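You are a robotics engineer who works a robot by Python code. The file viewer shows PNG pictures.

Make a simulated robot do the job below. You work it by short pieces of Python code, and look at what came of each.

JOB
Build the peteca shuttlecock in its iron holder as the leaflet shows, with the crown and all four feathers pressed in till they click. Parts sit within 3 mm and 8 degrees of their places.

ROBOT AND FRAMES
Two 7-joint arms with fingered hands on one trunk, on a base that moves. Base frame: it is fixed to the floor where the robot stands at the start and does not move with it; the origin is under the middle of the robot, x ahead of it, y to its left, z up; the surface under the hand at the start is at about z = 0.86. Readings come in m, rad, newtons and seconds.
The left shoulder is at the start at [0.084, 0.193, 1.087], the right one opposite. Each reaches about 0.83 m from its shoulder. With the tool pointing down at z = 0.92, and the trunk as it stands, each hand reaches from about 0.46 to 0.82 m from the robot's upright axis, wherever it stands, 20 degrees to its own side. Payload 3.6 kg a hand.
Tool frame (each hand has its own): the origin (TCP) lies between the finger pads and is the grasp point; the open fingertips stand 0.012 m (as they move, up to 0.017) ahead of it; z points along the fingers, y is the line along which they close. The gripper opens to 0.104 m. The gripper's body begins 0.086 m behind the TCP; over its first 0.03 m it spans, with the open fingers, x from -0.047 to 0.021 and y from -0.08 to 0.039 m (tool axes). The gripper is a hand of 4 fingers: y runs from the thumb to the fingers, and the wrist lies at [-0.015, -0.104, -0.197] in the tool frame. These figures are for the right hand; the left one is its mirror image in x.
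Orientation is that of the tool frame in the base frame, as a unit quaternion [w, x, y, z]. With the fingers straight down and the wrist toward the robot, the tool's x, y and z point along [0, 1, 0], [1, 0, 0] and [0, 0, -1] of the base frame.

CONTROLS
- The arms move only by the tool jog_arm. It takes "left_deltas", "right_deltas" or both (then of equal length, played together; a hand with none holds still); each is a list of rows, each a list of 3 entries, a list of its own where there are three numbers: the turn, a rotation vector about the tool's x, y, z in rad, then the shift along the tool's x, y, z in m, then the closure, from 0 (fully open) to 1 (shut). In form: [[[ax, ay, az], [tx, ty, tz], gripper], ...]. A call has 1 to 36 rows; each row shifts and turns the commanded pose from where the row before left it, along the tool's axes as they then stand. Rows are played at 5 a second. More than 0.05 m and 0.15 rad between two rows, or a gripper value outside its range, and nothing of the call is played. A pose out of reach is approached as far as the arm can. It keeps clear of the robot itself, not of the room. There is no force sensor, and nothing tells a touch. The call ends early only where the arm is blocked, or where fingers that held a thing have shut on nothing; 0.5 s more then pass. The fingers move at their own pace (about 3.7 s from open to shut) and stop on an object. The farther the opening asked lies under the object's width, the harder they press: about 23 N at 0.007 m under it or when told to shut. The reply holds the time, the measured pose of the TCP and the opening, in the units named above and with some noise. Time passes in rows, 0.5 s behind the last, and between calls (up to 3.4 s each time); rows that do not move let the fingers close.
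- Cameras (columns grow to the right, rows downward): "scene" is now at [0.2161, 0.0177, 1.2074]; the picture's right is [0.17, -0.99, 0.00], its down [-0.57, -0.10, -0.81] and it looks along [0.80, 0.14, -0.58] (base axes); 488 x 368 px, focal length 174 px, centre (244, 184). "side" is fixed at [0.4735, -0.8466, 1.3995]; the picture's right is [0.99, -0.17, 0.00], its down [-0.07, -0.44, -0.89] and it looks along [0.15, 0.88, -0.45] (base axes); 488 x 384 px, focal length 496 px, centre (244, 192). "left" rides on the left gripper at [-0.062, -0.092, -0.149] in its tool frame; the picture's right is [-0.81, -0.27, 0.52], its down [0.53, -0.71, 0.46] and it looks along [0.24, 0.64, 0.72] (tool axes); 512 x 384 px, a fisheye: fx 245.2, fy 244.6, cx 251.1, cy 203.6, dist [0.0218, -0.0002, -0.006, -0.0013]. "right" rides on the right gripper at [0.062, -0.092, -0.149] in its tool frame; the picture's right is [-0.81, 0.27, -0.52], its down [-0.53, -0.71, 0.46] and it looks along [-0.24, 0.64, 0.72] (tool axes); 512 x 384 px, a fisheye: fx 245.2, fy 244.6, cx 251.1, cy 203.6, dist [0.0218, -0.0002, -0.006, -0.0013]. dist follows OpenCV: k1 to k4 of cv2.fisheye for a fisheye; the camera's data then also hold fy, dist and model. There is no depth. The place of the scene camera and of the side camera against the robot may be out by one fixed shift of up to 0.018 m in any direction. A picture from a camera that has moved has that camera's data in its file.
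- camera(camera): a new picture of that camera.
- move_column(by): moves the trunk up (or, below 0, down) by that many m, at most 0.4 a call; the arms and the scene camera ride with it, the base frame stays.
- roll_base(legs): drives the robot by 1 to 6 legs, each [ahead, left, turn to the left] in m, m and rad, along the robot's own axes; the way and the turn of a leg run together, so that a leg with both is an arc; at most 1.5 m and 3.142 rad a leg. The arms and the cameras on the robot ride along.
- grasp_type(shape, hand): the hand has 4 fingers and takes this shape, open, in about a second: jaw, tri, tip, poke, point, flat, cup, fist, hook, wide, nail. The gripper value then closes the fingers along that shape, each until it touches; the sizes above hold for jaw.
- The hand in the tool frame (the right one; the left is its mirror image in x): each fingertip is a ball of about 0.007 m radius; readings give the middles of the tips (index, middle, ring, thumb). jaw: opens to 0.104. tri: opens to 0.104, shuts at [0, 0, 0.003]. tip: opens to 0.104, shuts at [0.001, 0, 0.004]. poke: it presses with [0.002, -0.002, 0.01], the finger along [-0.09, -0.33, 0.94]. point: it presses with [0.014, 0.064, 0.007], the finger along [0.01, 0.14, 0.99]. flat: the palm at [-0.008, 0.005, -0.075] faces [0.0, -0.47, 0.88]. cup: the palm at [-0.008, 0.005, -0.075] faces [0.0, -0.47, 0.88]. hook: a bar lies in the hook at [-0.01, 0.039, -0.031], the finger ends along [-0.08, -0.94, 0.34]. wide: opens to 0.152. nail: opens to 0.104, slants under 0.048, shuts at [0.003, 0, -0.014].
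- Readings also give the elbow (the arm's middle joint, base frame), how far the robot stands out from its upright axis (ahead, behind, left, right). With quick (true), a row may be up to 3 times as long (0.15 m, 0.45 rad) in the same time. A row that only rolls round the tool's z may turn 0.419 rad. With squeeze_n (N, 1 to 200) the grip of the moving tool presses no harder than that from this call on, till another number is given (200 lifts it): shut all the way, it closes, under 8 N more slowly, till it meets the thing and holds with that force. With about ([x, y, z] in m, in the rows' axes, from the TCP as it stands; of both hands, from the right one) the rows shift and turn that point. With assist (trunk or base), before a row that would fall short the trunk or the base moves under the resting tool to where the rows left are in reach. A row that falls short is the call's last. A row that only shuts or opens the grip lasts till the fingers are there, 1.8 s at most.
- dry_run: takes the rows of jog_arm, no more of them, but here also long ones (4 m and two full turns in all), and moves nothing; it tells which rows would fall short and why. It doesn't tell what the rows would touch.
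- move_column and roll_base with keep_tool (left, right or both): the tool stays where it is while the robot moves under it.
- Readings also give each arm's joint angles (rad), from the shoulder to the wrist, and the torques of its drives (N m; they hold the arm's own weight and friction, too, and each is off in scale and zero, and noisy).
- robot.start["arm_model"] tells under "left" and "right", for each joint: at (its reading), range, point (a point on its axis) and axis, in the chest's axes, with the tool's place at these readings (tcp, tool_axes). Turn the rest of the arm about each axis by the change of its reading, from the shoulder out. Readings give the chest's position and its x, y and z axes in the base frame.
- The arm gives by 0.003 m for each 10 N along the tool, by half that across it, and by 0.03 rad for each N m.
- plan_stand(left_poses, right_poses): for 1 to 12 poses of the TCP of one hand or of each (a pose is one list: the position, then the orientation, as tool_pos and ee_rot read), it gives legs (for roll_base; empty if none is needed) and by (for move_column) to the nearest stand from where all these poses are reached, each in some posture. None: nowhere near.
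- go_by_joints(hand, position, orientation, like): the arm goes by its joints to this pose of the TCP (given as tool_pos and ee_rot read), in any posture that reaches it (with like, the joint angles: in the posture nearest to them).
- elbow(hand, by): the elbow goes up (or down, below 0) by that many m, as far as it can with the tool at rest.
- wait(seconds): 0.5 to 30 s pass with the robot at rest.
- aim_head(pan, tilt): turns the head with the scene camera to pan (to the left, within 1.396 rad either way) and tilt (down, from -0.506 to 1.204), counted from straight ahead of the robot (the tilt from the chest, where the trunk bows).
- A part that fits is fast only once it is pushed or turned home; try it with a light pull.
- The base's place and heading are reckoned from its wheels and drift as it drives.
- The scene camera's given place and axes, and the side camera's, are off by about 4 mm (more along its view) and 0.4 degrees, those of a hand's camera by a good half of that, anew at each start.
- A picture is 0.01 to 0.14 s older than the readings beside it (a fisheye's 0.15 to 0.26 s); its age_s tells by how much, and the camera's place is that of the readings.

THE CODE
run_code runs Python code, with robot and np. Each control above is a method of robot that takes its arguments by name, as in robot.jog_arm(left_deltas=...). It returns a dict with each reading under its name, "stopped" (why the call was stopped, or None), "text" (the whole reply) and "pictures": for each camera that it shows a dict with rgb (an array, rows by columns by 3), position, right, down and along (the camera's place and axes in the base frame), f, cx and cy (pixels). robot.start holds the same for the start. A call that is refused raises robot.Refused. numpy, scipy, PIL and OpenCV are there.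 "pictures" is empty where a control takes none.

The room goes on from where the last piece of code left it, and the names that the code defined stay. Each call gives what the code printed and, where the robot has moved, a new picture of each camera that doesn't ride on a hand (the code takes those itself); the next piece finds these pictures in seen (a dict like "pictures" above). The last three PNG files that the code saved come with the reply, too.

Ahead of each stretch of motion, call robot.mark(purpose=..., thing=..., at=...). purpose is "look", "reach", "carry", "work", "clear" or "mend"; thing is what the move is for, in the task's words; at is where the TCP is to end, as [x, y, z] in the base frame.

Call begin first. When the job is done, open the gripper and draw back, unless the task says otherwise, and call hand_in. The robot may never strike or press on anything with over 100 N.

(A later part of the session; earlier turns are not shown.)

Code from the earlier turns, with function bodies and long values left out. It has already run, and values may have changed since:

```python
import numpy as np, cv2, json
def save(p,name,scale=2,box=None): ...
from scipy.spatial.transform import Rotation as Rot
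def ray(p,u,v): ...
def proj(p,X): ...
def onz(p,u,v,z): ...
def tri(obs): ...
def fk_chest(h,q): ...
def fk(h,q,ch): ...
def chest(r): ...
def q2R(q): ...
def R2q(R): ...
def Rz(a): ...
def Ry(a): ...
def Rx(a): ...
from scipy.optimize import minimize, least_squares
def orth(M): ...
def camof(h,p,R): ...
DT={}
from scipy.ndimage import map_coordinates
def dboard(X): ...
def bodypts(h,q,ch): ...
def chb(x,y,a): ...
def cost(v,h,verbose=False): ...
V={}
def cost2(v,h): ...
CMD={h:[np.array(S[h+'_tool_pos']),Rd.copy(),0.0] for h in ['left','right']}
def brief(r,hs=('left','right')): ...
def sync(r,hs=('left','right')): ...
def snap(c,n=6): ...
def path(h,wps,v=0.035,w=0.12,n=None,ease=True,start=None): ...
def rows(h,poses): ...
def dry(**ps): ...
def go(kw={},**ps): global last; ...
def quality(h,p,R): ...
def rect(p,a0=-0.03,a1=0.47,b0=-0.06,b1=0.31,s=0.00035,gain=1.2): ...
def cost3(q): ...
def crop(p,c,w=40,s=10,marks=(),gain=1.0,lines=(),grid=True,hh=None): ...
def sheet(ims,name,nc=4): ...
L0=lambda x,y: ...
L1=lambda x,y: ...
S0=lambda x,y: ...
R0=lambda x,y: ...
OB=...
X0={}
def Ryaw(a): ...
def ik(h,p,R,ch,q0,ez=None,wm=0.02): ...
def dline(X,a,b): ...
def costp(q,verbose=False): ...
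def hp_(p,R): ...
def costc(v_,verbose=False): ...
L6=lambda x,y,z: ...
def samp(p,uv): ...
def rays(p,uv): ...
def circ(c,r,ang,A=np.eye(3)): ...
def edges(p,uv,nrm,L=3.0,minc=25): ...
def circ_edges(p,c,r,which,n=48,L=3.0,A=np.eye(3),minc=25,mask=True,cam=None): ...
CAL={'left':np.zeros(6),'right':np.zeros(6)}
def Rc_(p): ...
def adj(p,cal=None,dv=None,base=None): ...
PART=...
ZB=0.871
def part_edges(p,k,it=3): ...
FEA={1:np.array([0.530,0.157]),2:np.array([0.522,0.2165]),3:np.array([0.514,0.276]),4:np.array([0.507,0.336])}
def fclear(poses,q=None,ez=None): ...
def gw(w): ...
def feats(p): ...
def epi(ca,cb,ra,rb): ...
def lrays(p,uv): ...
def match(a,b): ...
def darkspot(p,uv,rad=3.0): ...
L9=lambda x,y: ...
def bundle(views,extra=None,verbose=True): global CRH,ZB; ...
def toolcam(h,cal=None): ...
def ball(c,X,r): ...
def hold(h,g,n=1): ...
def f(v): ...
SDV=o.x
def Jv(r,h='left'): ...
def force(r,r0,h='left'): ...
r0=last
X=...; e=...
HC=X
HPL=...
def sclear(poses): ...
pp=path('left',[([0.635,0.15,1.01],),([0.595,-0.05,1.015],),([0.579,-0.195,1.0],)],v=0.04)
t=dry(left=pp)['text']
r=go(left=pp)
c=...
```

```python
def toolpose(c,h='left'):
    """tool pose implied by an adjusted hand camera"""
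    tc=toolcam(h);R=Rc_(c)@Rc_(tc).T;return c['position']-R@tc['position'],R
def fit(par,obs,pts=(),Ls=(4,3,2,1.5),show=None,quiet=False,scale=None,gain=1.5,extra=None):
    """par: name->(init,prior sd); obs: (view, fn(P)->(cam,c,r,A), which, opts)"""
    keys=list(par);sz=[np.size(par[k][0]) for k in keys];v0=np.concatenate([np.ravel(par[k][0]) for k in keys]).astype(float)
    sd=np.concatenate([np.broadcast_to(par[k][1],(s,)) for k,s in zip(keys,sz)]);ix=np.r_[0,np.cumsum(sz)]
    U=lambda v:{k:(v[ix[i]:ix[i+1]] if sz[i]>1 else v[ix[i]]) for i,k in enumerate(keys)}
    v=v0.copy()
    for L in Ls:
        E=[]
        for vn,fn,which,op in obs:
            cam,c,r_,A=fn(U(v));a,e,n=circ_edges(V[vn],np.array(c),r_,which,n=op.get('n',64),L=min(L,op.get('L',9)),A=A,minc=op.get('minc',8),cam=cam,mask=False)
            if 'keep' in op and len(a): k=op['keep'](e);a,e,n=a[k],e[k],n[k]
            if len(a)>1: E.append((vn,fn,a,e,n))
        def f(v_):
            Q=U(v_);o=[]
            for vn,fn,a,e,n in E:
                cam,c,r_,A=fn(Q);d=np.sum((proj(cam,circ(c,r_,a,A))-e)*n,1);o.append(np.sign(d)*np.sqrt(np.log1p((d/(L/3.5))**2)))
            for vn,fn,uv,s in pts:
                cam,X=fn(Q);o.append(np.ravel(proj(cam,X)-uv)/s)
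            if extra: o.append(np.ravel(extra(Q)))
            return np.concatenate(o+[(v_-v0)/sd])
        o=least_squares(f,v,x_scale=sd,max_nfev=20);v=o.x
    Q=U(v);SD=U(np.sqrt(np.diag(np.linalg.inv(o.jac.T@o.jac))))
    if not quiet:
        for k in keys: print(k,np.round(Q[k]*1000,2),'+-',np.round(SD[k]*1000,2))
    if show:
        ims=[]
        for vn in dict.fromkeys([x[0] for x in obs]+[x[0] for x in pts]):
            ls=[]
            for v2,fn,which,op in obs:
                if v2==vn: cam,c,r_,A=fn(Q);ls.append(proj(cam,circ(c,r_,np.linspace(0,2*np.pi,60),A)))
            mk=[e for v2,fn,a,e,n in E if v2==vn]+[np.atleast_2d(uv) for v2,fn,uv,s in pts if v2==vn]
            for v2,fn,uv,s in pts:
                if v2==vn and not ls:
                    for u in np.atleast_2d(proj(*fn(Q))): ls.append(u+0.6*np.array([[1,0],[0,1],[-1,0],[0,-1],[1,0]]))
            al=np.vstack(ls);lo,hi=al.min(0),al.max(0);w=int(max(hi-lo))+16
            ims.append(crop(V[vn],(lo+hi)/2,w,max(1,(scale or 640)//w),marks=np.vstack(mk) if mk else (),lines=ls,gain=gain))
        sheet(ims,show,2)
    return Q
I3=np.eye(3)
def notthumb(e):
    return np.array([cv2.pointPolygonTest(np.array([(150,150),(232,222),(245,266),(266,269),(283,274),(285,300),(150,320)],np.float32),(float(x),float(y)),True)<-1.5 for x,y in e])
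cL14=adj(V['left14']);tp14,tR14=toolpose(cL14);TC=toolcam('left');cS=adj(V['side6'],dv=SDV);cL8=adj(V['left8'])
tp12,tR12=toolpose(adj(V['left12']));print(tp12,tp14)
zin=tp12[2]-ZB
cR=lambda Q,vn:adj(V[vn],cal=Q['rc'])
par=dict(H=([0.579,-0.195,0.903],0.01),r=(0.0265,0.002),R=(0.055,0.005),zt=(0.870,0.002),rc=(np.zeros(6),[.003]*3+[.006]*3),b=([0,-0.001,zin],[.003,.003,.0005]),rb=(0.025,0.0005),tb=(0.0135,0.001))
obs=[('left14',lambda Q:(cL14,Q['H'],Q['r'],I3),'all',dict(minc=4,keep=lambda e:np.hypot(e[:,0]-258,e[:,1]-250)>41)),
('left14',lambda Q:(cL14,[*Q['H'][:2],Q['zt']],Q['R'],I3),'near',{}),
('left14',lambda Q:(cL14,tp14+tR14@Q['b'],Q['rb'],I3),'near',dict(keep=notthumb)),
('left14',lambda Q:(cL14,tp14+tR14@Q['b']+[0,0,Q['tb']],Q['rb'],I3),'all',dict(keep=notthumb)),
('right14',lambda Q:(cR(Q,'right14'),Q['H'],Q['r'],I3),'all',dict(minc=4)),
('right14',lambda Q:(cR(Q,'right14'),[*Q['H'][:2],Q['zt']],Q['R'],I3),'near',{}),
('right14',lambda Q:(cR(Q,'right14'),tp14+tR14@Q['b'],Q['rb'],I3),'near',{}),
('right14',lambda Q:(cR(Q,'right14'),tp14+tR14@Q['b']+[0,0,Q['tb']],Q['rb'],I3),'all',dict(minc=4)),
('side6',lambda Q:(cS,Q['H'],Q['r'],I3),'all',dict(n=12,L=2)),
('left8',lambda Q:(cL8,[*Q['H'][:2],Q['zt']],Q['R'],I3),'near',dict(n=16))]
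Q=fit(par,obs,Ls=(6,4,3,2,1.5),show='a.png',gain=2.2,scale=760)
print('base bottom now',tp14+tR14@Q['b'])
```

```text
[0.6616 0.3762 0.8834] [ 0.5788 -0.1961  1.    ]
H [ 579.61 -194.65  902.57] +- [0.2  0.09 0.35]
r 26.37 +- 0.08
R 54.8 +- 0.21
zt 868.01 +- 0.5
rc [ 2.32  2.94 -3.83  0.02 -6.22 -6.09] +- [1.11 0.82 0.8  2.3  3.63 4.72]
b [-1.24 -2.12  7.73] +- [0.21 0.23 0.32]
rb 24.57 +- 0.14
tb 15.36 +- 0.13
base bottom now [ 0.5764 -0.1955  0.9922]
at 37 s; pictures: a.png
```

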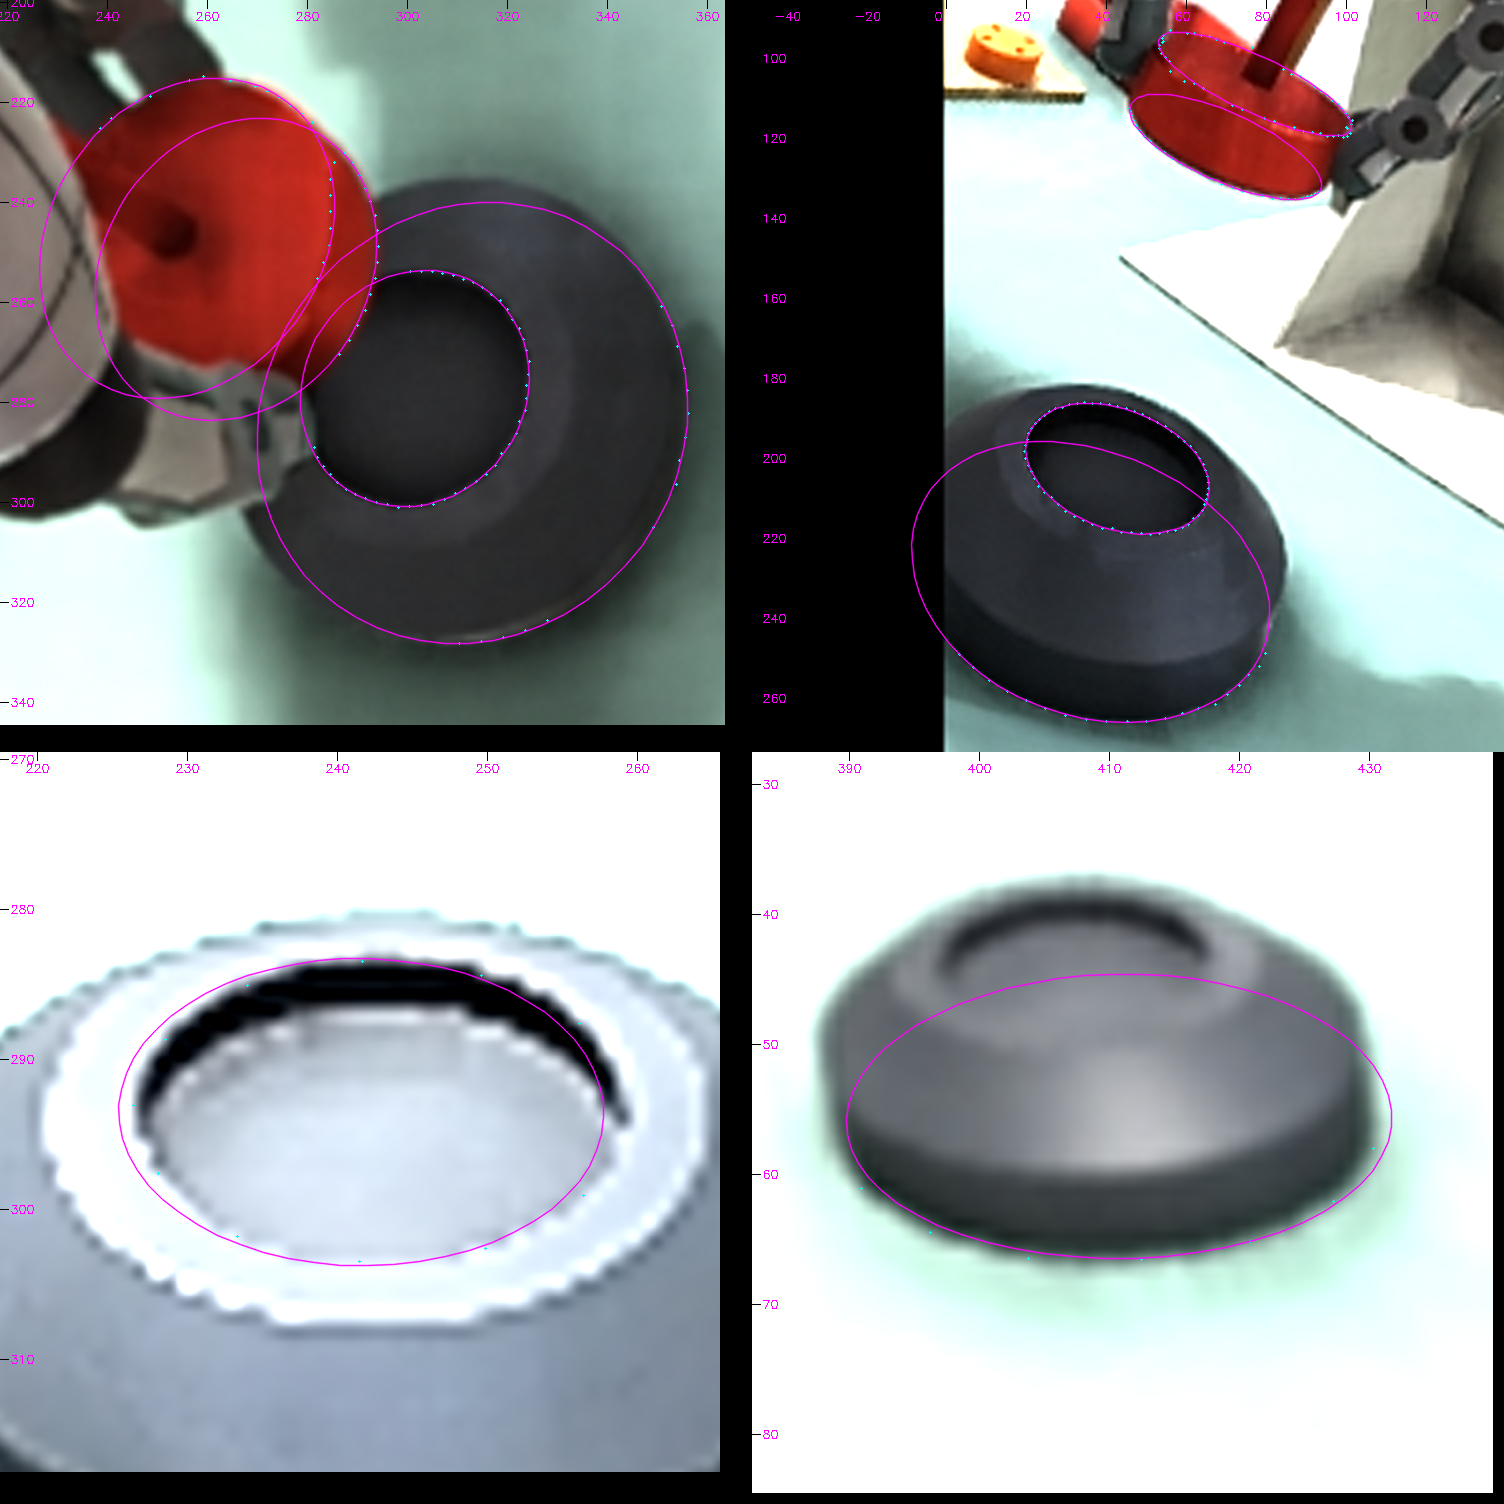

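```python
QH=Q;CAL['right']=Q['rc']
tg=CMD['left'][0]+[0.0032,0.00085,-0.0846]
r=go(left=path('left',[(tg,)],v=0.022))
for c in ['left','right']: V[c+'15']=snap(c,10)
cL=adj(V['left15']);tp,tR=toolpose(cL);print('pred',tp+tR@QH['b'])
def outside(cam,c,r_,m=2.0,t=0.015):
    pl=cv2.convexHull(np.vstack([proj(cam,circ(np.array(c)+[0,0,z],r_,np.linspace(0,2*np.pi,40))) for z in (0,t)]).astype(np.float32))
    return lambda e:np.array([cv2.pointPolygonTest(pl,(float(x),float(y)),True)<-m for x,y in e])
def sh(c,d):
    c=dict(c);c['position']=c['position']+d;return c
cRr=adj(V['right15']);b0=tp+tR@QH['b']
par=dict(dl=(np.zeros(3),0.0015),dr=(np.zeros(3),0.0015),b=(QH['b'],0.0003))
H=QH['H'];Hb=[*H[:2],QH['zt']]
obs=[('left15',lambda Q:(sh(cL,Q['dl']),H,QH['r'],I3),'near',dict(minc=4,keep=lambda e:outside(cL,b0,0.025)(e)&notthumb(e))),
('left15',lambda Q:(sh(cL,Q['dl']),Hb,QH['R'],I3),'near',{}),
('left15',lambda Q:(cL,tp+tR@Q['b'],QH['rb'],I3),'near',dict(keep=notthumb)),
('left15',lambda Q:(cL,tp+tR@Q['b']+[0,0,QH['tb']],QH['rb'],I3),'all',dict(keep=notthumb)),
('right15',lambda Q:(sh(cRr,Q['dr']),H,QH['r'],I3),'near',dict(minc=4,keep=outside(cRr,b0,0.025))),
('right15',lambda Q:(sh(cRr,Q['dr']),Hb,QH['R'],I3),'near',{}),
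('right15',lambda Q:(sh(cRr,Q['dr']),tp+Q['dl']+tR@Q['b'],QH['rb'],I3),'near',{}),
('right15',lambda Q:(sh(cRr,Q['dr']),tp+Q['dl']+tR@Q['b']+[0,0,QH['tb']],QH['rb'],I3),'all',dict(minc=4))]
Q=fit(par,obs,Ls=(2.5,2,1.5),show='a.png',gain=2.2,scale=760);print('offset mm',(tp+Q['dl']+tR@Q['b']-H)*1000)
```

```text
t 38.6 stopped None base [0.067, -0.0032, 0.049] chest [0.1087, 0.0026, 1.2263]
left [0.5831, -0.1933, 0.9168] err mm [0.9 0.9 1.4] deg [ 0.2  -0.16  0.29] w 0.0433 q [1.751, -0.07, -1.627, 1.292, 0.942, -0.955, 0.737] tau [11.42, -1.05, 10.24, 1.09, -0.37, 0.78, 0.04]
["left joints allow a turn about the tool's z of: [1.047, -1.047]"]
pred [ 0.5798 -0.1949  0.9085]
dl [-0.28  0.36  3.31] +- [0.17 0.14 0.33]
dr [ 0.34  0.65 -0.01] +- [0.32 0.31 0.42]
b [-1.66 -2.18  7.81] +- [0.11 0.16 0.23]
offset mm [-0.4449 -0.1926  9.1122]
at 39 s; pictures: scene, side, a.png
```

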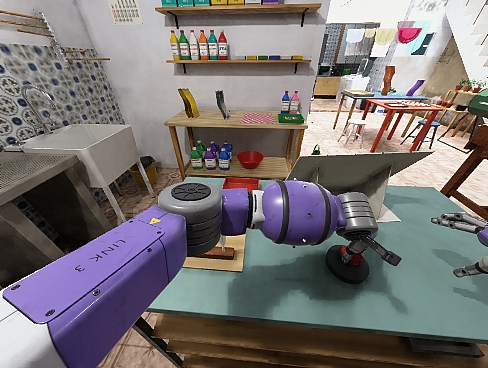

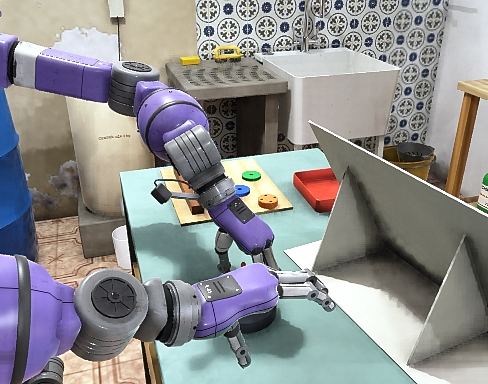

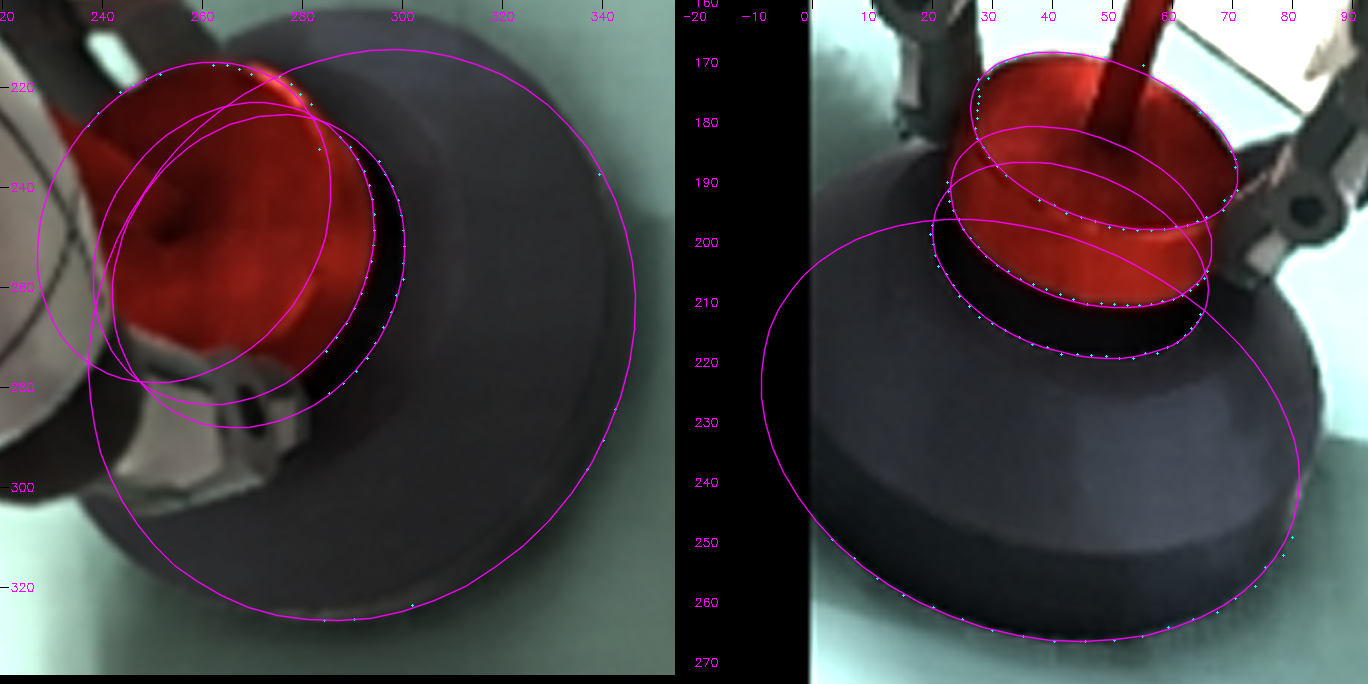

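```python
print(V['left15']['age_s'],V['right15']['age_s'])
for c in ['left','right']: V[c+'15b']=snap(c,6);print(V[c+'15b']['age_s'],V[c+'15b']['position']-V[c+'15']['position'],np.abs(V[c+'15b']['f32']-V[c+'15']['f32']).mean())
r=robot.wait(seconds=0.5);last=r;brief(r)
for c in ['left','right']: V[c+'16']=snap(c,10);print(V[c+'16']['position']-V[c+'15']['position'],np.abs(V[c+'16']['f32']-V[c+'15']['f32']).mean())
def basefit(n):
    global cL,tp,tR,cRr
    cL=adj(V['left%d'%n]);tp,tR=toolpose(cL);cRr=adj(V['right%d'%n]);print('pred',tp+tR@QH['b'])
    ob=[(o[0][:-2]+str(n),)+o[1:] for o in obs]
    Q=fit(par,ob,Ls=(2.5,2,1.5),show='a.png',gain=2.2,scale=600);print('offset mm',(tp+Q['dl']+tR@Q['b']-H)*1000)
basefit(16)
```

```text
0.219 0.217
0.219 [0. 0. 0.] 5.3691397
0.217 [0. 0. 0.] 2.8690655
t 39.1 stopped None base [0.067, -0.0032, 0.049] chest [0.1087, 0.0026, 1.2263]
left [0.5832, -0.1932, 0.917] err mm [1.  1.  1.6] deg [ 0.2  -0.16  0.29] w 0.0433 q [1.752, -0.07, -1.627, 1.292, 0.942, -0.955, 0.737] tau [11.61, -0.54, 10.35, 1.61, -0.39, 0.7, 0.08]
right [0.5957, -0.3838, 0.9915] err mm [1.  1.2 0.6] deg [-0.05 -0.09 -0.07] w 0.104 q [2.604, 1.737, -2.534, 1.897, -2.875, 0.028, -2.04] tau [5.39, -8.72, 7.99, 1.17, 0.07, -0.42, -0.07]
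[0.     0.0001 0.0002] 3.7249985
[0. 0. 0.] 2.6566684
pred [ 0.5798 -0.1948  0.9087]
dl [-0.04  0.48  1.25] +- [0.17 0.16 0.33]
dr [0.26 0.5  0.1 ] +- [0.32 0.31 0.42]
b [-1.7  -2.16  7.9 ] +- [0.11 0.16 0.23]
offset mm [-0.1951 -0.0293  7.184 ]
at 39 s; pictures: scene, side, a.png
```

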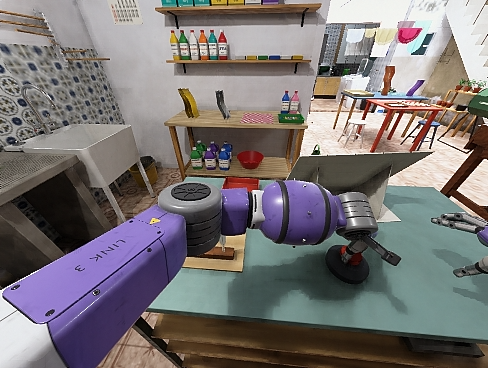

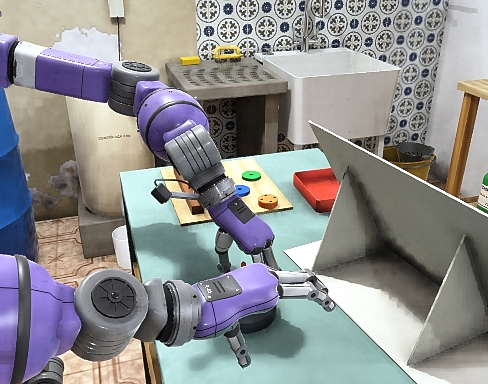

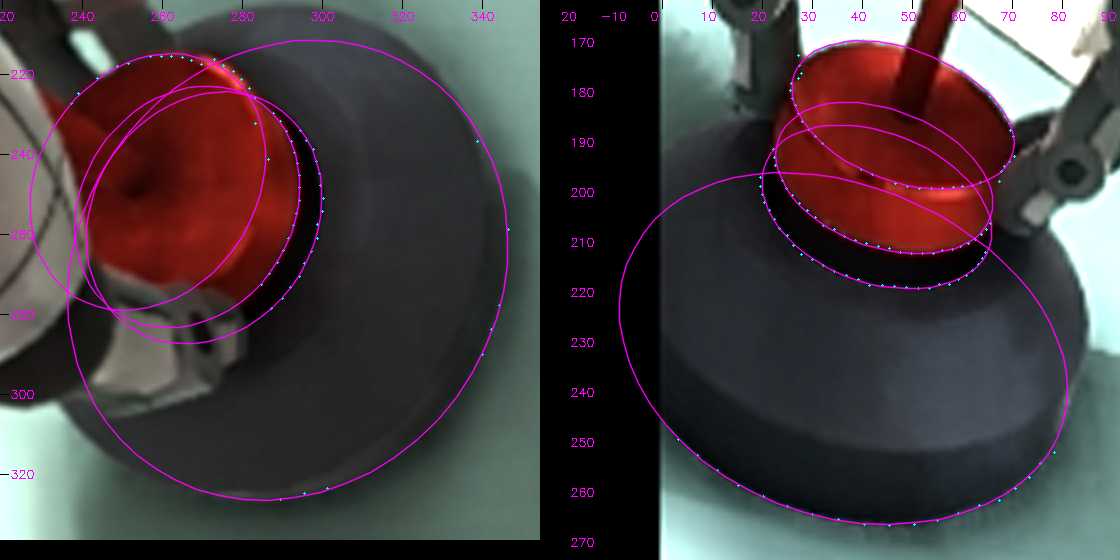

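```python
def rest(pp,n=1): return pp+[pp[-1]]*n
r0=last
r=go(left=rest(path('left',[(CMD['left'][0]+[0.0002,0,-0.0102],)],n=4)));print(r['left_fingertips'],force(r,r0))
for c in ['left','right']: V[c+'17']=snap(c,8)
sheet([crop(V['left17'],(270,255),100,6,gain=2),crop(V['right17'],(45,195),86,7,gain=2.2)],'a.png')
```

```text
t 40.2 stopped None base [0.067, -0.0032, 0.049] chest [0.1086, 0.0027, 1.2264]
left [0.5829, -0.1936, 0.9074] err mm [0.5 0.6 2.2] deg [ 0.09 -0.21  0.29] w 0.0433 q [1.733, -0.073, -1.634, 1.281, 0.925, -0.941, 0.738] tau [10.15, -1.34, 8.51, 1.72, -0.28, 0.47, 0.1]
["left joints allow a turn about the tool's z of: [1.047, -1.047]"]
[[-0.0096, 0.0277, 0.0039], [0.0086, 0.028, 0.0026], [0.0247, -0.0045, -0.0651], [0.0001, -0.0313, 0.0032]] [-0.0476  0.8898  4.0934]
at 40 s; pictures: scene, side, a.png
```

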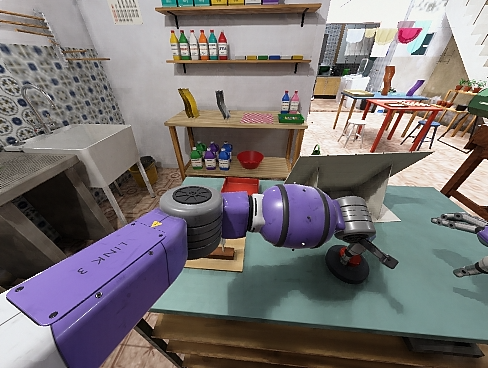

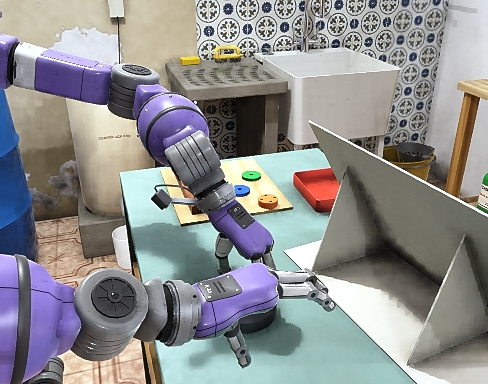

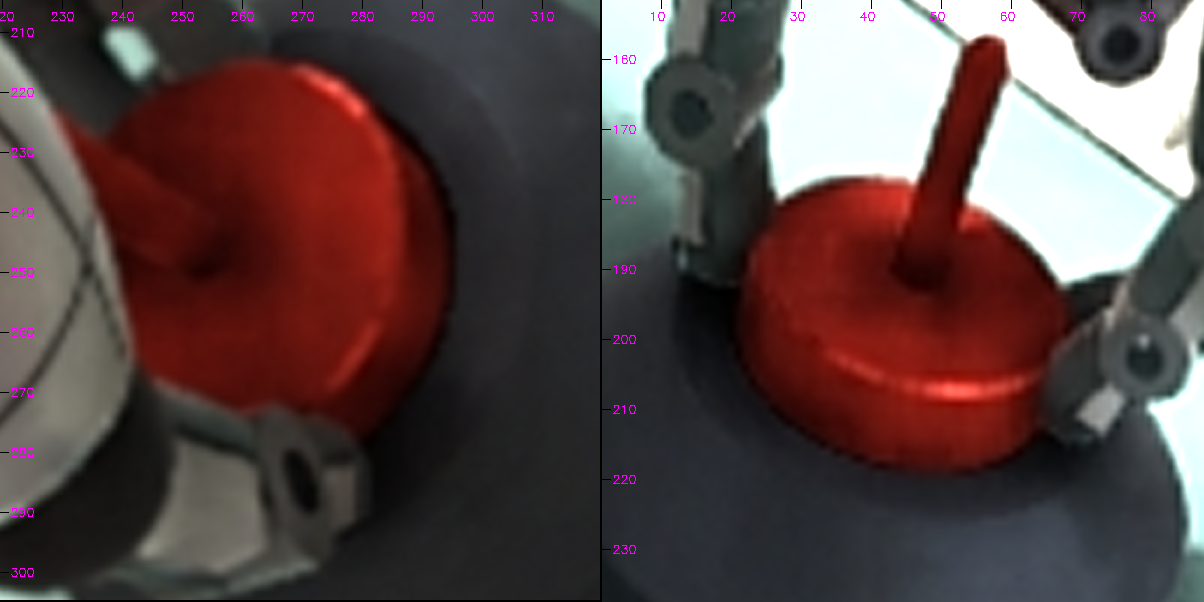

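```python
basefit(17)
robot.mark(purpose='clear',thing='red base of the peteca',at=[0.583,-0.19,0.99])
pp=hold('left',gw(0.064),2)+rest(path('left',[(CMD['left'][0]+[0,0,0.075],None,gw(0.064))],v=0.025,start=[CMD['left'][0],CMD['left'][1],gw(0.064)]))
r=go(left=pp);print(r['left_fingertips'])
for c in ['left','right']: V[c+'18']=snap(c,10)
sheet([crop(V['left18'],(295,270),100,6,gain=2),crop(V['right18'],(45,195),86,7,gain=2.2)],'a.png')
```

```text
pred [ 0.5803 -0.1941  0.8988]
dl [-0.38  0.29  1.41] +- [0.15 0.15 0.36]
dr [ 0.83  1.22 -1.81] +- [0.43 0.39 0.5 ]
b [-2.31 -2.1   7.87] +- [0.1  0.17 0.23]
offset mm [-0.3745  0.013  -2.512 ]
t 42.9 stopped None base [0.067, -0.0032, 0.049] chest [0.1081, 0.0004, 1.226]
left [0.5829, -0.1937, 0.9806] err mm [0.5 0.5 0.4] deg [ 0.09 -0.21  0.29] w 0.0656 q [1.866, -0.054, -1.557, 1.354, 1.04, -1.052, 0.724] tau [11.73, -0.02, 10.75, 0.96, -0.34, 0.57, 0.12]
["left joints allow a turn about the tool's z of: [1.222, -1.047]"]
[[-0.0086, 0.0397, 0.0041], [0.0093, 0.0403, 0.0047], [0.0253, -0.0069, -0.0555], [0.0005, -0.0412, 0.003]]
at 43 s; pictures: scene, side, a.png
```

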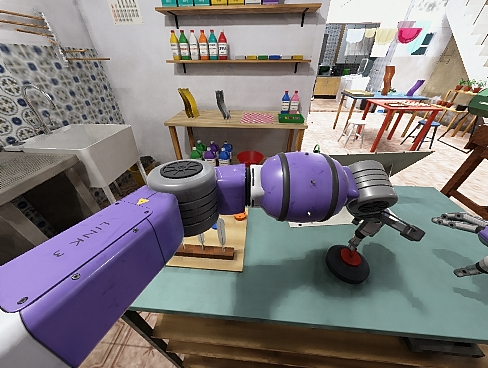

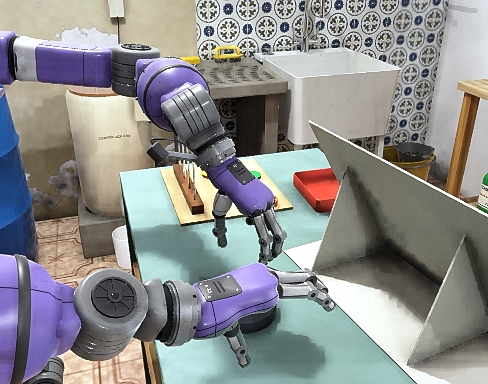

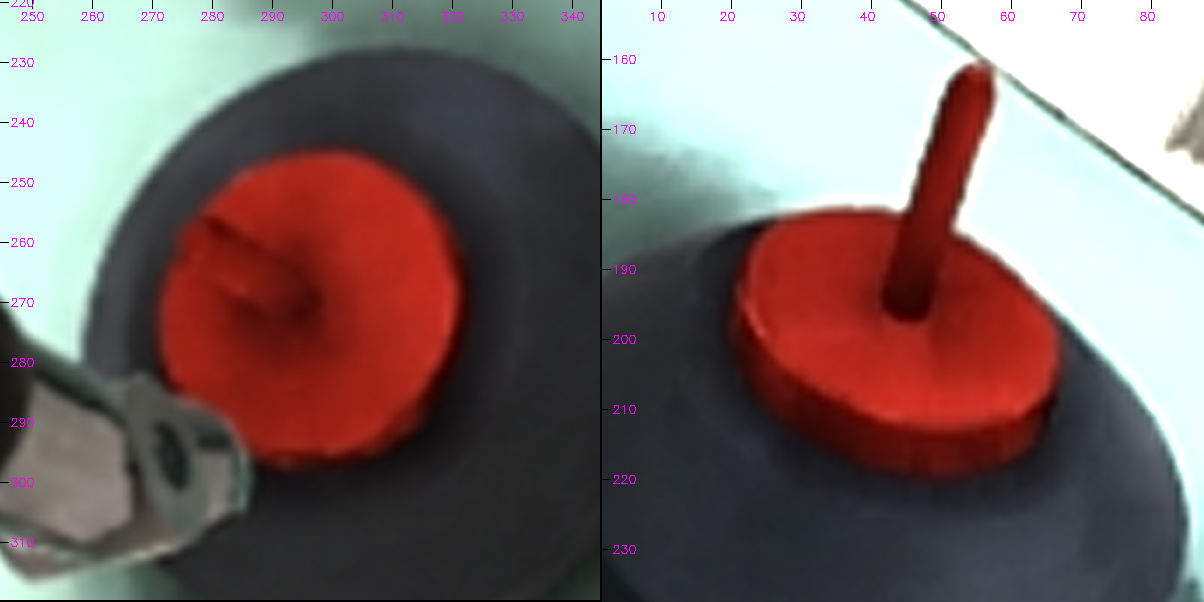

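```python
print({k:v['age_s'] for k,v in V.items() if v['cam']=='left'})
def regcams(n,Ls=(3,2,1.5),quiet=True):
    """cameras of view n, shifted so that the holder's foot fits"""
    out=[]
    for h in ['left','right']:
        c=adj(V['%s%d'%(h,n)]);out.append(c)
    return out
cL,cRr=regcams(18)
kt=lambda e:~((e[:,0]<288)&(e[:,1]>278))
par=dict(dl=(np.zeros(3),0.0007),dr=(np.zeros(3),0.0007),B=([*H[:2],0.911],0.003),rb=(0.025,0.0003),tilt=([0,0],0.05))
At=lambda t:Rot.from_rotvec([t[0],t[1],0]).as_matrix()
obs=[('left18',lambda Q:(sh(cL,Q['dl']),Hb,QH['R'],I3),'near',{}),
('left18',lambda Q:(sh(cL,Q['dl']),Q['B'],Q['rb'],At(Q['tilt'])),'all',dict(keep=kt)),
('right18',lambda Q:(sh(cRr,Q['dr']),H,QH['r'],I3),'near',dict(minc=4)),
('right18',lambda Q:(sh(cRr,Q['dr']),Hb,QH['R'],I3),'near',{}),
('right18',lambda Q:(sh(cRr,Q['dr']),Q['B'],Q['rb'],At(Q['tilt'])),'all',dict(minc=4))]
Q=fit(par,obs,Ls=(3,2,1.5),show='a.png',gain=2.2,scale=600);QB=Q
cr=sh(cRr,Q['dr'])
for z in [0.036,0.038,0.040,0.042]: print(z,proj(cr,Q['B']+[0,0,z]))
print(proj(cr,Q['B']))
```

```text
{'left0': 0.243, 'left1': 0.225, 'left5': 0.221, 'left6': 0.236, 'left7': 0.237, 'left8': 0.218, 'left9': 0.24, 'left10': 0.228, 'left11': 0.229, 'left12': 0.234, 'left13': 0.222, 'left14': 0.215, 'left15': 0.219, 'left15b': 0.219, 'left16': 0.23, 'left17': 0.223, 'left18': 0.213}
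dl [-0.67 -1.28 -0.53] +- [0.19 0.25 0.54]
dr [0.31 0.47 0.15] +- [0.3  0.29 0.37]
B [ 578.89 -194.71  910.62] +- [0.27 0.25 0.28]
rb 25.66 +- 0.11
tilt [ -4.51 -19.24] +- [5.81 6.99]
0.036 [ 54.2077 165.1829]
0.038 [ 54.8506 163.3771]
0.04 [ 55.5044 161.5613]
0.042 [ 56.1693 159.7354]
[ 44.3716 195.8656]
at 43 s; pictures: a.png
```

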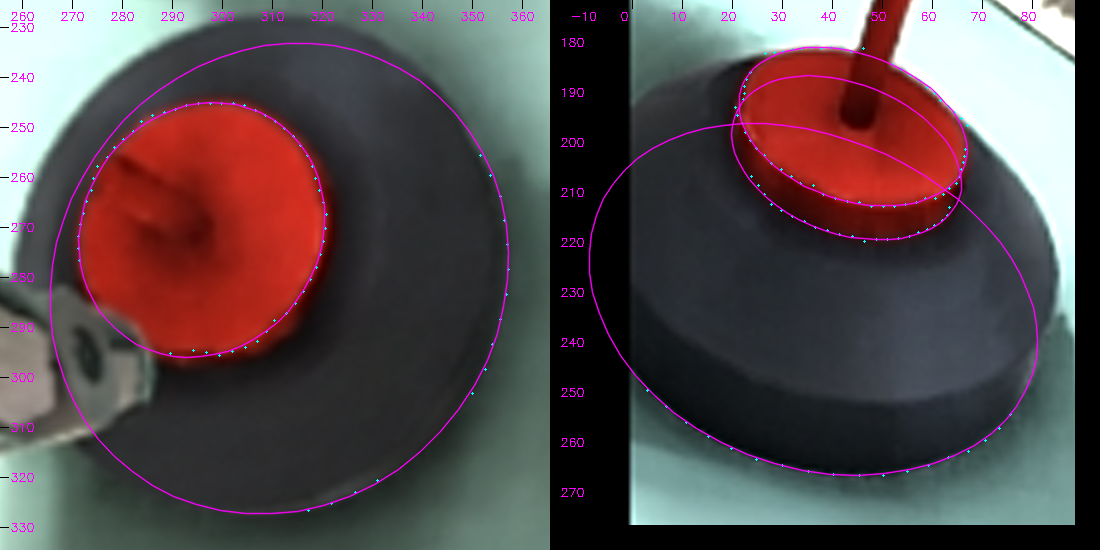

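```python
def ortho(p,c,X,w=0.09,hh=0.06,s=0.0001,gain=2.0,gamma=1.0,ticks=0.005,pts=()):
    """upright view on the vertical plane through X facing the camera"""
    d=np.array(X)-c['position'];d[2]=0;d/=np.linalg.norm(d);e=np.array([d[1],-d[0],0])
    a=np.arange(-w/2,w/2,s);b_=np.arange(hh/2,-hh/2,-s);A,B_=np.meshgrid(a,b_)
    uv=proj(c,(np.array(X)+A[...,None]*e+B_[...,None]*[0,0,1]).reshape(-1,3)).reshape(*A.shape,2).astype(np.float32)
    im=np.clip(gain*cv2.remap(p['f32'],uv[...,0],uv[...,1],cv2.INTER_CUBIC),0,255);im=np.ascontiguousarray((255*(im/255)**gamma).astype(np.uint8))
    for k in range(-40,41):
        u=int((k*ticks+w/2)/s);v=int((hh/2-k*ticks)/s)
        cv2.line(im,(u,0),(u,8),(255,0,255),1);cv2.line(im,(0,v),(8,v),(255,0,255),1)
        if k%2==0: cv2.putText(im,'%d'%round(k*ticks*1000),(u-8,20),0,0.4,(255,0,255),1);cv2.putText(im,'%d'%round(k*ticks*1000),(10,v+4),0,0.4,(255,0,255),1)
    for Y in pts:
        dd=np.array(Y)-c['position'];Y2=c['position']+dd*((np.array(X)-c['position'])@d)/(dd@d)-X
        cv2.drawMarker(im,(int((Y2@e+w/2)/s),int((hh/2-Y2[2])/s)),(0,255,255),0,7,1)
    return im
b14=tp14+tR14@QH['b']
sheet([ortho(V['right14'],adj(V['right14']),b14,0.11,0.07,0.00008,gain=1.8,gamma=0.7,pts=[tp14+tR14@np.array(t_) for t_ in V['left14']['r']['left_fingertips']])],'a.png')
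```

```text
at 43 s; pictures: a.png
```

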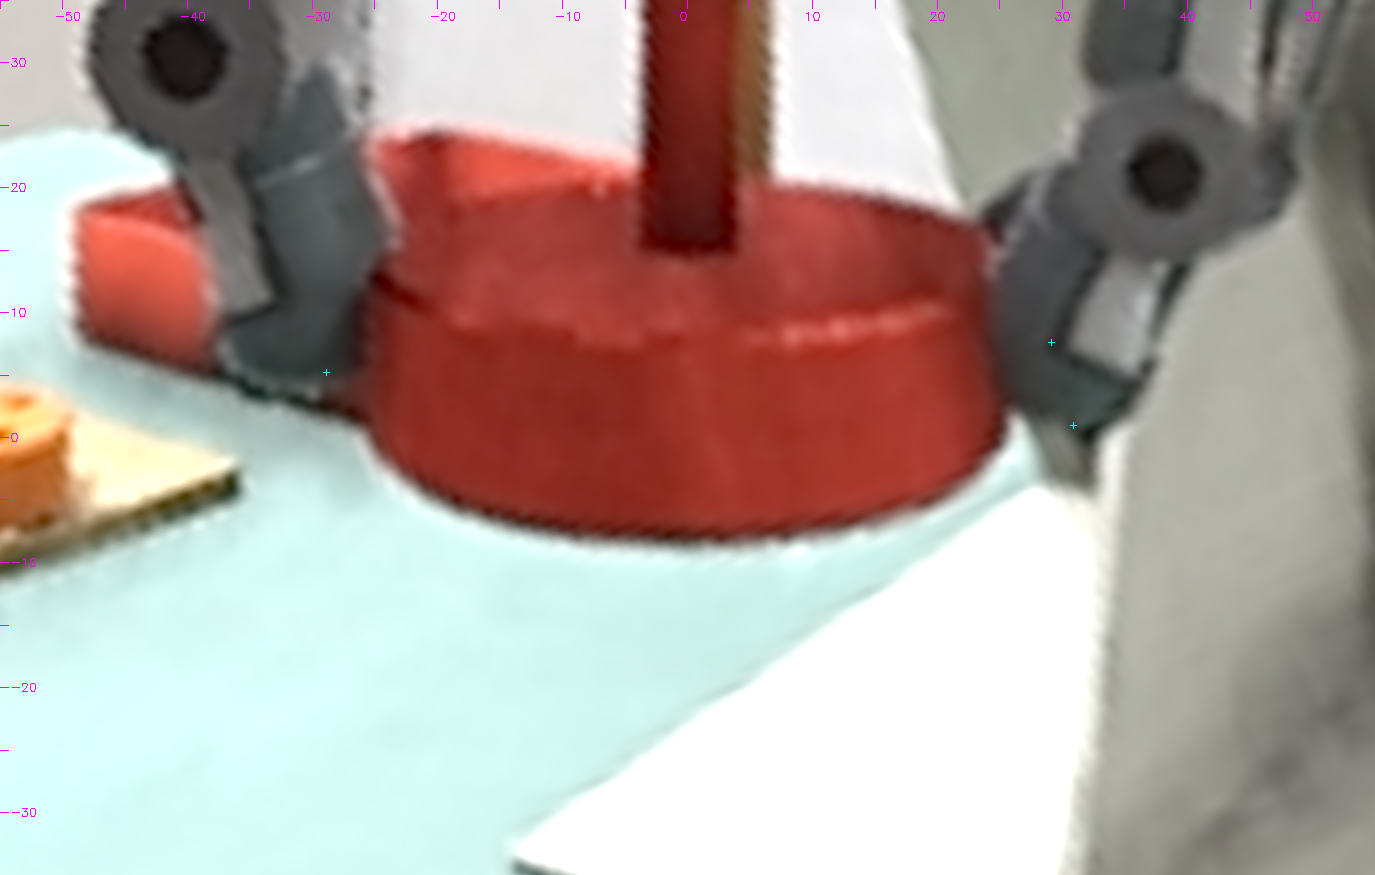

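```python
c8=adj(V['left8']);print('board back edge',onz(c8,798/2.5-.5,379/2.5-.5,ZB),onz(c8,715/2.5-.5,791/2.5-.5,ZB))
L8=lambda x,y:(V['left8'],x/2.5-.5,y/2.5-.5)
ex={'f1b':[L8(1103,411),L9(1140,266)],'f2b':[L8(1113,502),L9(1166,372)],'f3b':[L8(1117,608),L9(1187,516)],'f4b':[L8(1111,727),L9(1188,692)],'f1t':[L8(1114,222)],'f2t':[L8(1146,322)],'f3t':[L8(1176,462)],'f4t':[L8(1190,645)]}
for k in ex:
    X0[k],e=tri([(adj(o[0]),)+tuple(o[1:]) for o in OB[k]+ex[k] if o[0]['cam']=='left']);print(k,X0[k],e)
for i in FEA: FEA[i]=X0['f%db'%i][:2]
Rg=Ryaw(-68)
robot.mark(purpose='reach',thing='green disc',at=[0.6816,0.3022,0.879])
pp=rest(path('left',[([0.60,-0.05,1.02],Ryaw(-47)),([0.655,0.16,1.02],Ryaw(-58)),([0.6816,0.29,0.98],Rg),([0.6816,0.3022,0.925],Rg)],v=0.04))
fclear(pp,ez=1.17);sclear(pp);fclear([[np.array([0.6816,0.3022,0.879]),Rg,0]],ez=1.15);t=dry(left=pp)['text'];assert 'every row' in t
```

```text
board back edge [0.749  0.1335 0.8765] [0.7029 0.4281 0.8765]
f1b [0.5284 0.1606 0.8976] [0.0009, 0.0008, 0.0003, 0.0003]
f2b [0.5204 0.2206 0.8982] [0.0004, 0.0002, 0.0005, 0.0004]
f3b [0.512  0.2801 0.8974] [0.0007, 0.0011, 0.0009, 0.0004]
f4b [0.5044 0.3389 0.8973] [0.0008, 0.0017, 0.0009, 0.0003]
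f1t [0.5289 0.1599 1.036 ] [0.0006, 0.0004, 0.001]
f2t [0.5209 0.2191 1.0357] [0.0008, 0.0012, 0.0009]
f3t [0.5116 0.2811 1.0375] [0.0016, 0.002, 0.001]
f4t [0.5038 0.3393 1.0365] [0.0015, 0.0015]
feather clearance mm: 108(14) 105(14) 104(14) 105(14) 107(14) 108(10) 85(4) 65(4) 63(4) 77(4) 92(4) 101(11) 96(11) 90(11) 80(11) 64(11) 56(11) 56(11)
stand clearance [131, 122, 106, 90, 76, 64, 65, 81, 106, 124, 148, 181, 217, 246, 262, 269, 271, 271]
feather clearance mm: 20(11)
every row is in reach
left fingertips at the last pose, as now bent (base frame): [[0.688, 0.262, 0.921], [0.705, 0.269, 0.921], [0.702, 0.318, 0.981], [0.666, 0.34, 0.922]]
at 43 s; pictures: scene, side
```

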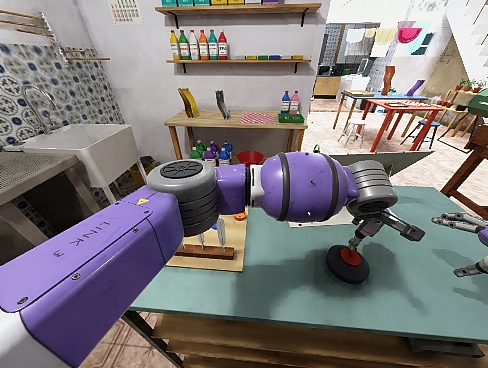

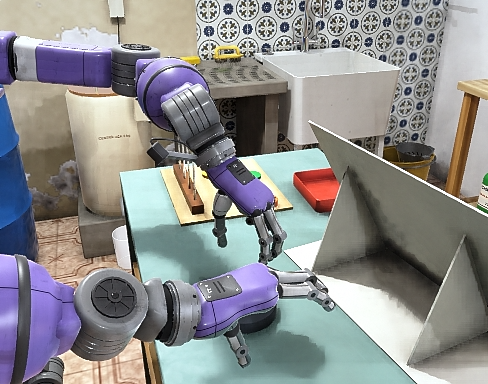

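```python
r=go(left=pp);print(r['left_fingertips'],r['left_elbow'])
for c in ['left','side']: V[c+'19']=snap(c,8)
def locate(vn,k,show='a.png'):
    c=adj(V[vn]);x,y,r_,t_=PART[k]
    hand=lambda e:map_coordinates(DT['left'],[e[:,1]+400,e[:,0]+400],order=1)>3
    kp=lambda e:hand(e)&~((e[:,0]<290)&(e[:,1]>276)&(e[:,1]<318))
    par=dict(c=([x,y],0.004),t=(t_,0.001),r=(r_,0.0003),rh=(0.005,0.001))
    obs=[(vn,lambda Q:(c,[*Q['c'],ZB+Q['t']],Q['r'],I3),'all',dict(keep=kp)),(vn,lambda Q:(c,[*Q['c'],ZB],Q['r'],I3),'near',dict(keep=kp))]
    if k!='crown': obs.append((vn,lambda Q:(c,[*Q['c'],ZB+Q['t']],Q['rh'],I3),'all',dict(n=20)))
    return fit(par,obs,Ls=(4,2.5,1.5,1.2),show=show,gain=1.0)
Q=locate('left19','green');print(toolpose(adj(V['left19']))[0])
fclear([[np.array([0.6816,0.3022,0.879]),Rg,0]],ez=r['left_elbow'][2]-0.025)
```

```text
t 46.7 stopped None base [0.067, -0.0032, 0.049] chest [0.1079, 0.0003, 1.2265]
left [0.6814, 0.3036, 0.9246] err mm [-0.2  1.4 -0.4] deg [0.11 0.02 0.26] w 0.0656 q [1.686, 0.621, -1.197, 0.665, 1.895, -1.309, -1.33] tau [12.94, 1.48, 6.32, 2.33, 0.66, 0.12, 0.14]
["left joints allow a turn about the tool's z of: [0.0, -3.142]"]
[[-0.0086, 0.0397, 0.0041], [0.0093, 0.0403, 0.0047], [0.0253, -0.0069, -0.0555], [0.0005, -0.0412, 0.003]] [0.3711, 0.3647, 1.1505]
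c [681.2  303.74] +- [0.16 0.13]
t 7.55 +- 0.35
r 24.3 +- 0.1
rh 4.61 +- 0.09
[0.6814 0.3037 0.9239]
feather clearance mm: 14(11)
at 47 s; pictures: scene, side, a.png
```

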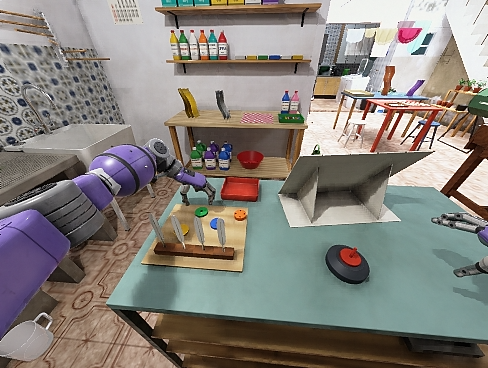

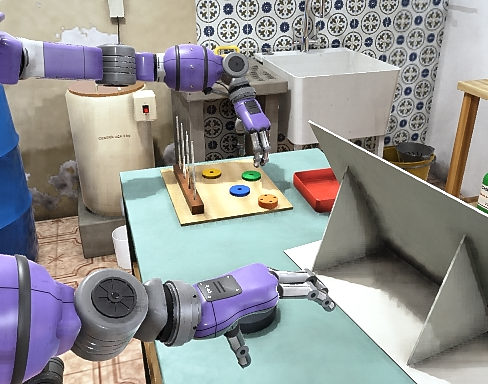

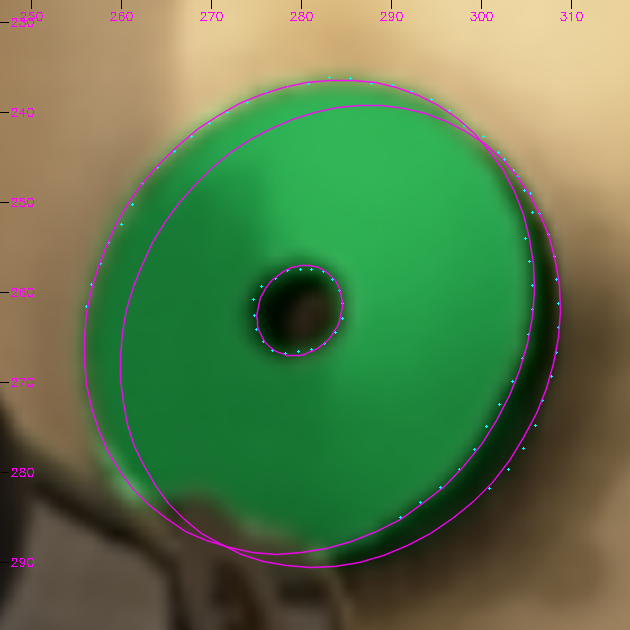

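```python
r=robot.elbow(hand='left',by=0.06);last=r;brief(r,['left']);print(r['left_elbow'])
fclear([[np.array([0.6816,0.3022,0.879]),Rg,0]],ez=r['left_elbow'][2]-0.025)
r0=last
tg=np.array([0.6818,0.3018,0.8795])
r=go(left=rest(path('left',[(tg,)],v=0.016)));print(r['left_fingertips'],r['left_elbow'],force(r,r0))
for c in ['left','side']: V[c+'20']=snap(c,8)
print(toolpose(adj(V['left20']))[0])
sheet([crop(V['left20'],(265,255),120,6,gain=1.3),crop(V['side20'],(215,130),120,6)],'a.png')
```

```text
t 48.4 stopped None base [0.067, -0.0032, 0.049] chest [0.1089, 0.001, 1.2275]
left [0.6809, 0.3022, 0.9245] err mm [-0.7  0.  -0.5] deg [0.11 0.02 0.26] w 0.0656 q [2.005, 0.578, -2.234, 0.658, 2.822, -1.103, -1.553] tau [13.06, 0.61, 6.28, -3.72, 0.54, -0.01, 0.07]
[0.3825, 0.3587, 1.2088]
feather clearance mm: 29(11)
t 49.7 stopped None base [0.067, -0.0032, 0.049] chest [0.1084, 0.0012, 1.2268]
left [0.6814, 0.3024, 0.8793] err mm [-0.4  0.6 -0.2] deg [0.   0.   0.26] w 0.0652 q [1.838, 0.534, -2.026, 0.503, 2.686, -1.133, -1.588] tau [12.5, 1.39, 4.65, -2.47, 0.65, 0.06, 0.07]
["left joints allow a turn about the tool's z of: [0.0, -0.698]"]
[[-0.0086, 0.0397, 0.0041], [0.009, 0.04, 0.0029], [0.0253, -0.0069, -0.0555], [0.0005, -0.0412, 0.003]] [0.3873, 0.3462, 1.1655] [-0.1417  0.7366  1.8251]
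[0.6808 0.3022 0.8789]
at 50 s; pictures: scene, side, a.png
```

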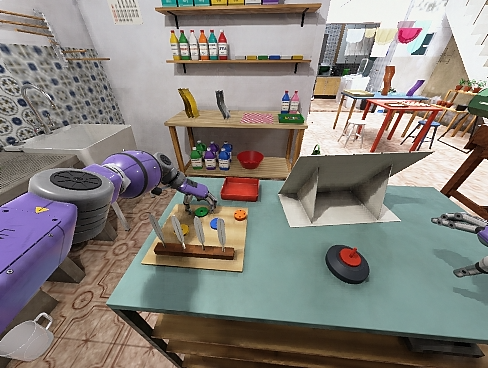

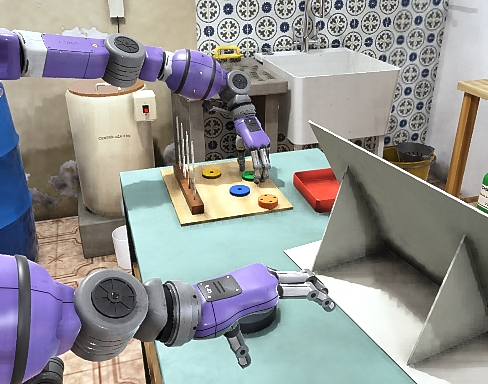

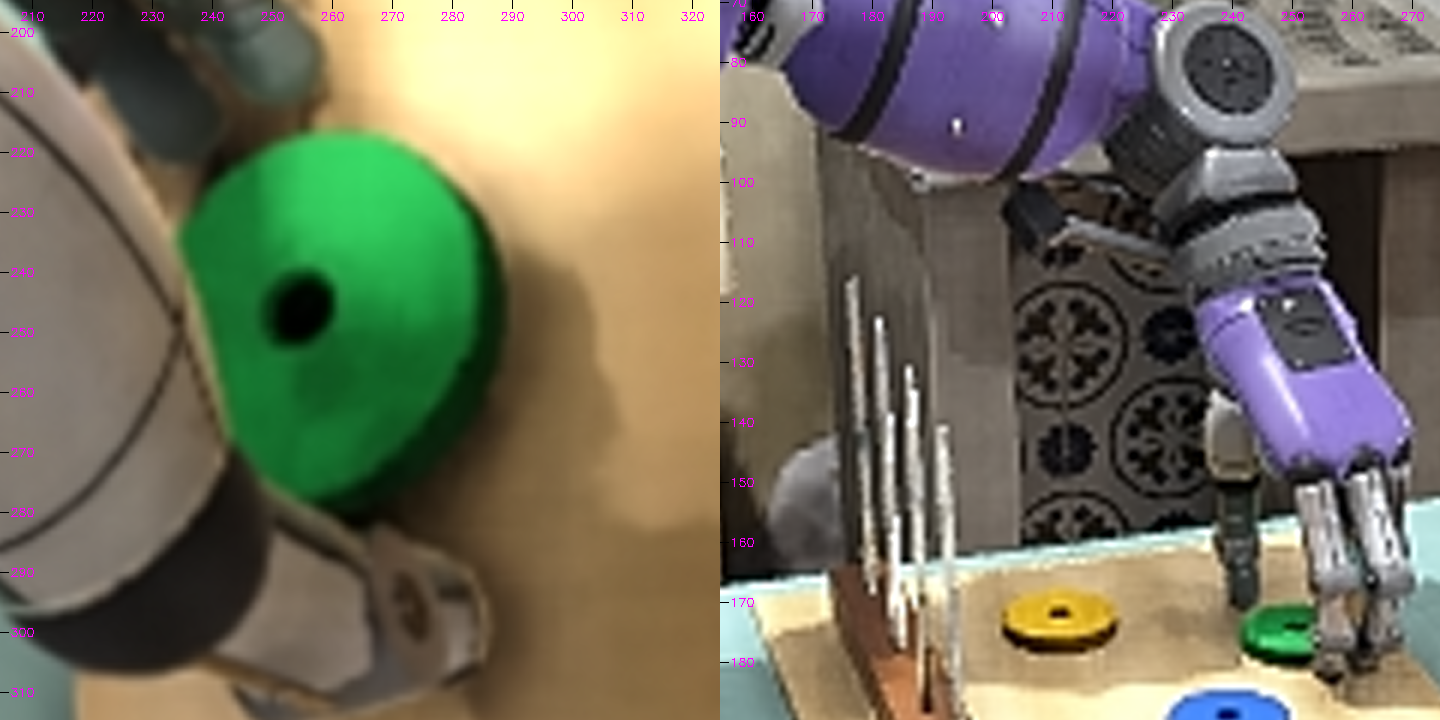

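```python
r0=last
p1=CMD['left'][0]+[0,0,-0.0007]
r=go(kw=dict(squeeze_n=8),left=[[p1,Rg,gw(0.038)]]*3);print(r['left_fingertips'],force(r,r0))
V['left21']=snap('left',8)
sheet([crop(V[vn],(265,255),100,6,gain=1.3) for vn in ['left20','left21']],'a.png')
```

```text
t 51.1 stopped None base [0.067, -0.0032, 0.049] chest [0.1083, 0.0011, 1.2268]
left [0.6814, 0.3024, 0.8795] err mm [-0.4  0.6  0.7] deg [0.11 0.02 0.26] w 0.0447 q [1.838, 0.534, -2.028, 0.504, 2.686, -1.133, -1.587] tau [12.59, 0.95, 4.1, -2.74, 0.32, 0.24, 0.04]
["left joints allow a turn about the tool's z of: [0.0, -0.698]"]
[[-0.0079, 0.0296, 0.0038], [0.0098, 0.0297, 0.004], [0.0256, -0.0065, -0.0633], [0.0007, -0.0295, 0.0031]] [-0.5459 -0.7925  1.1916]
at 51 s; pictures: scene, side, a.png
```

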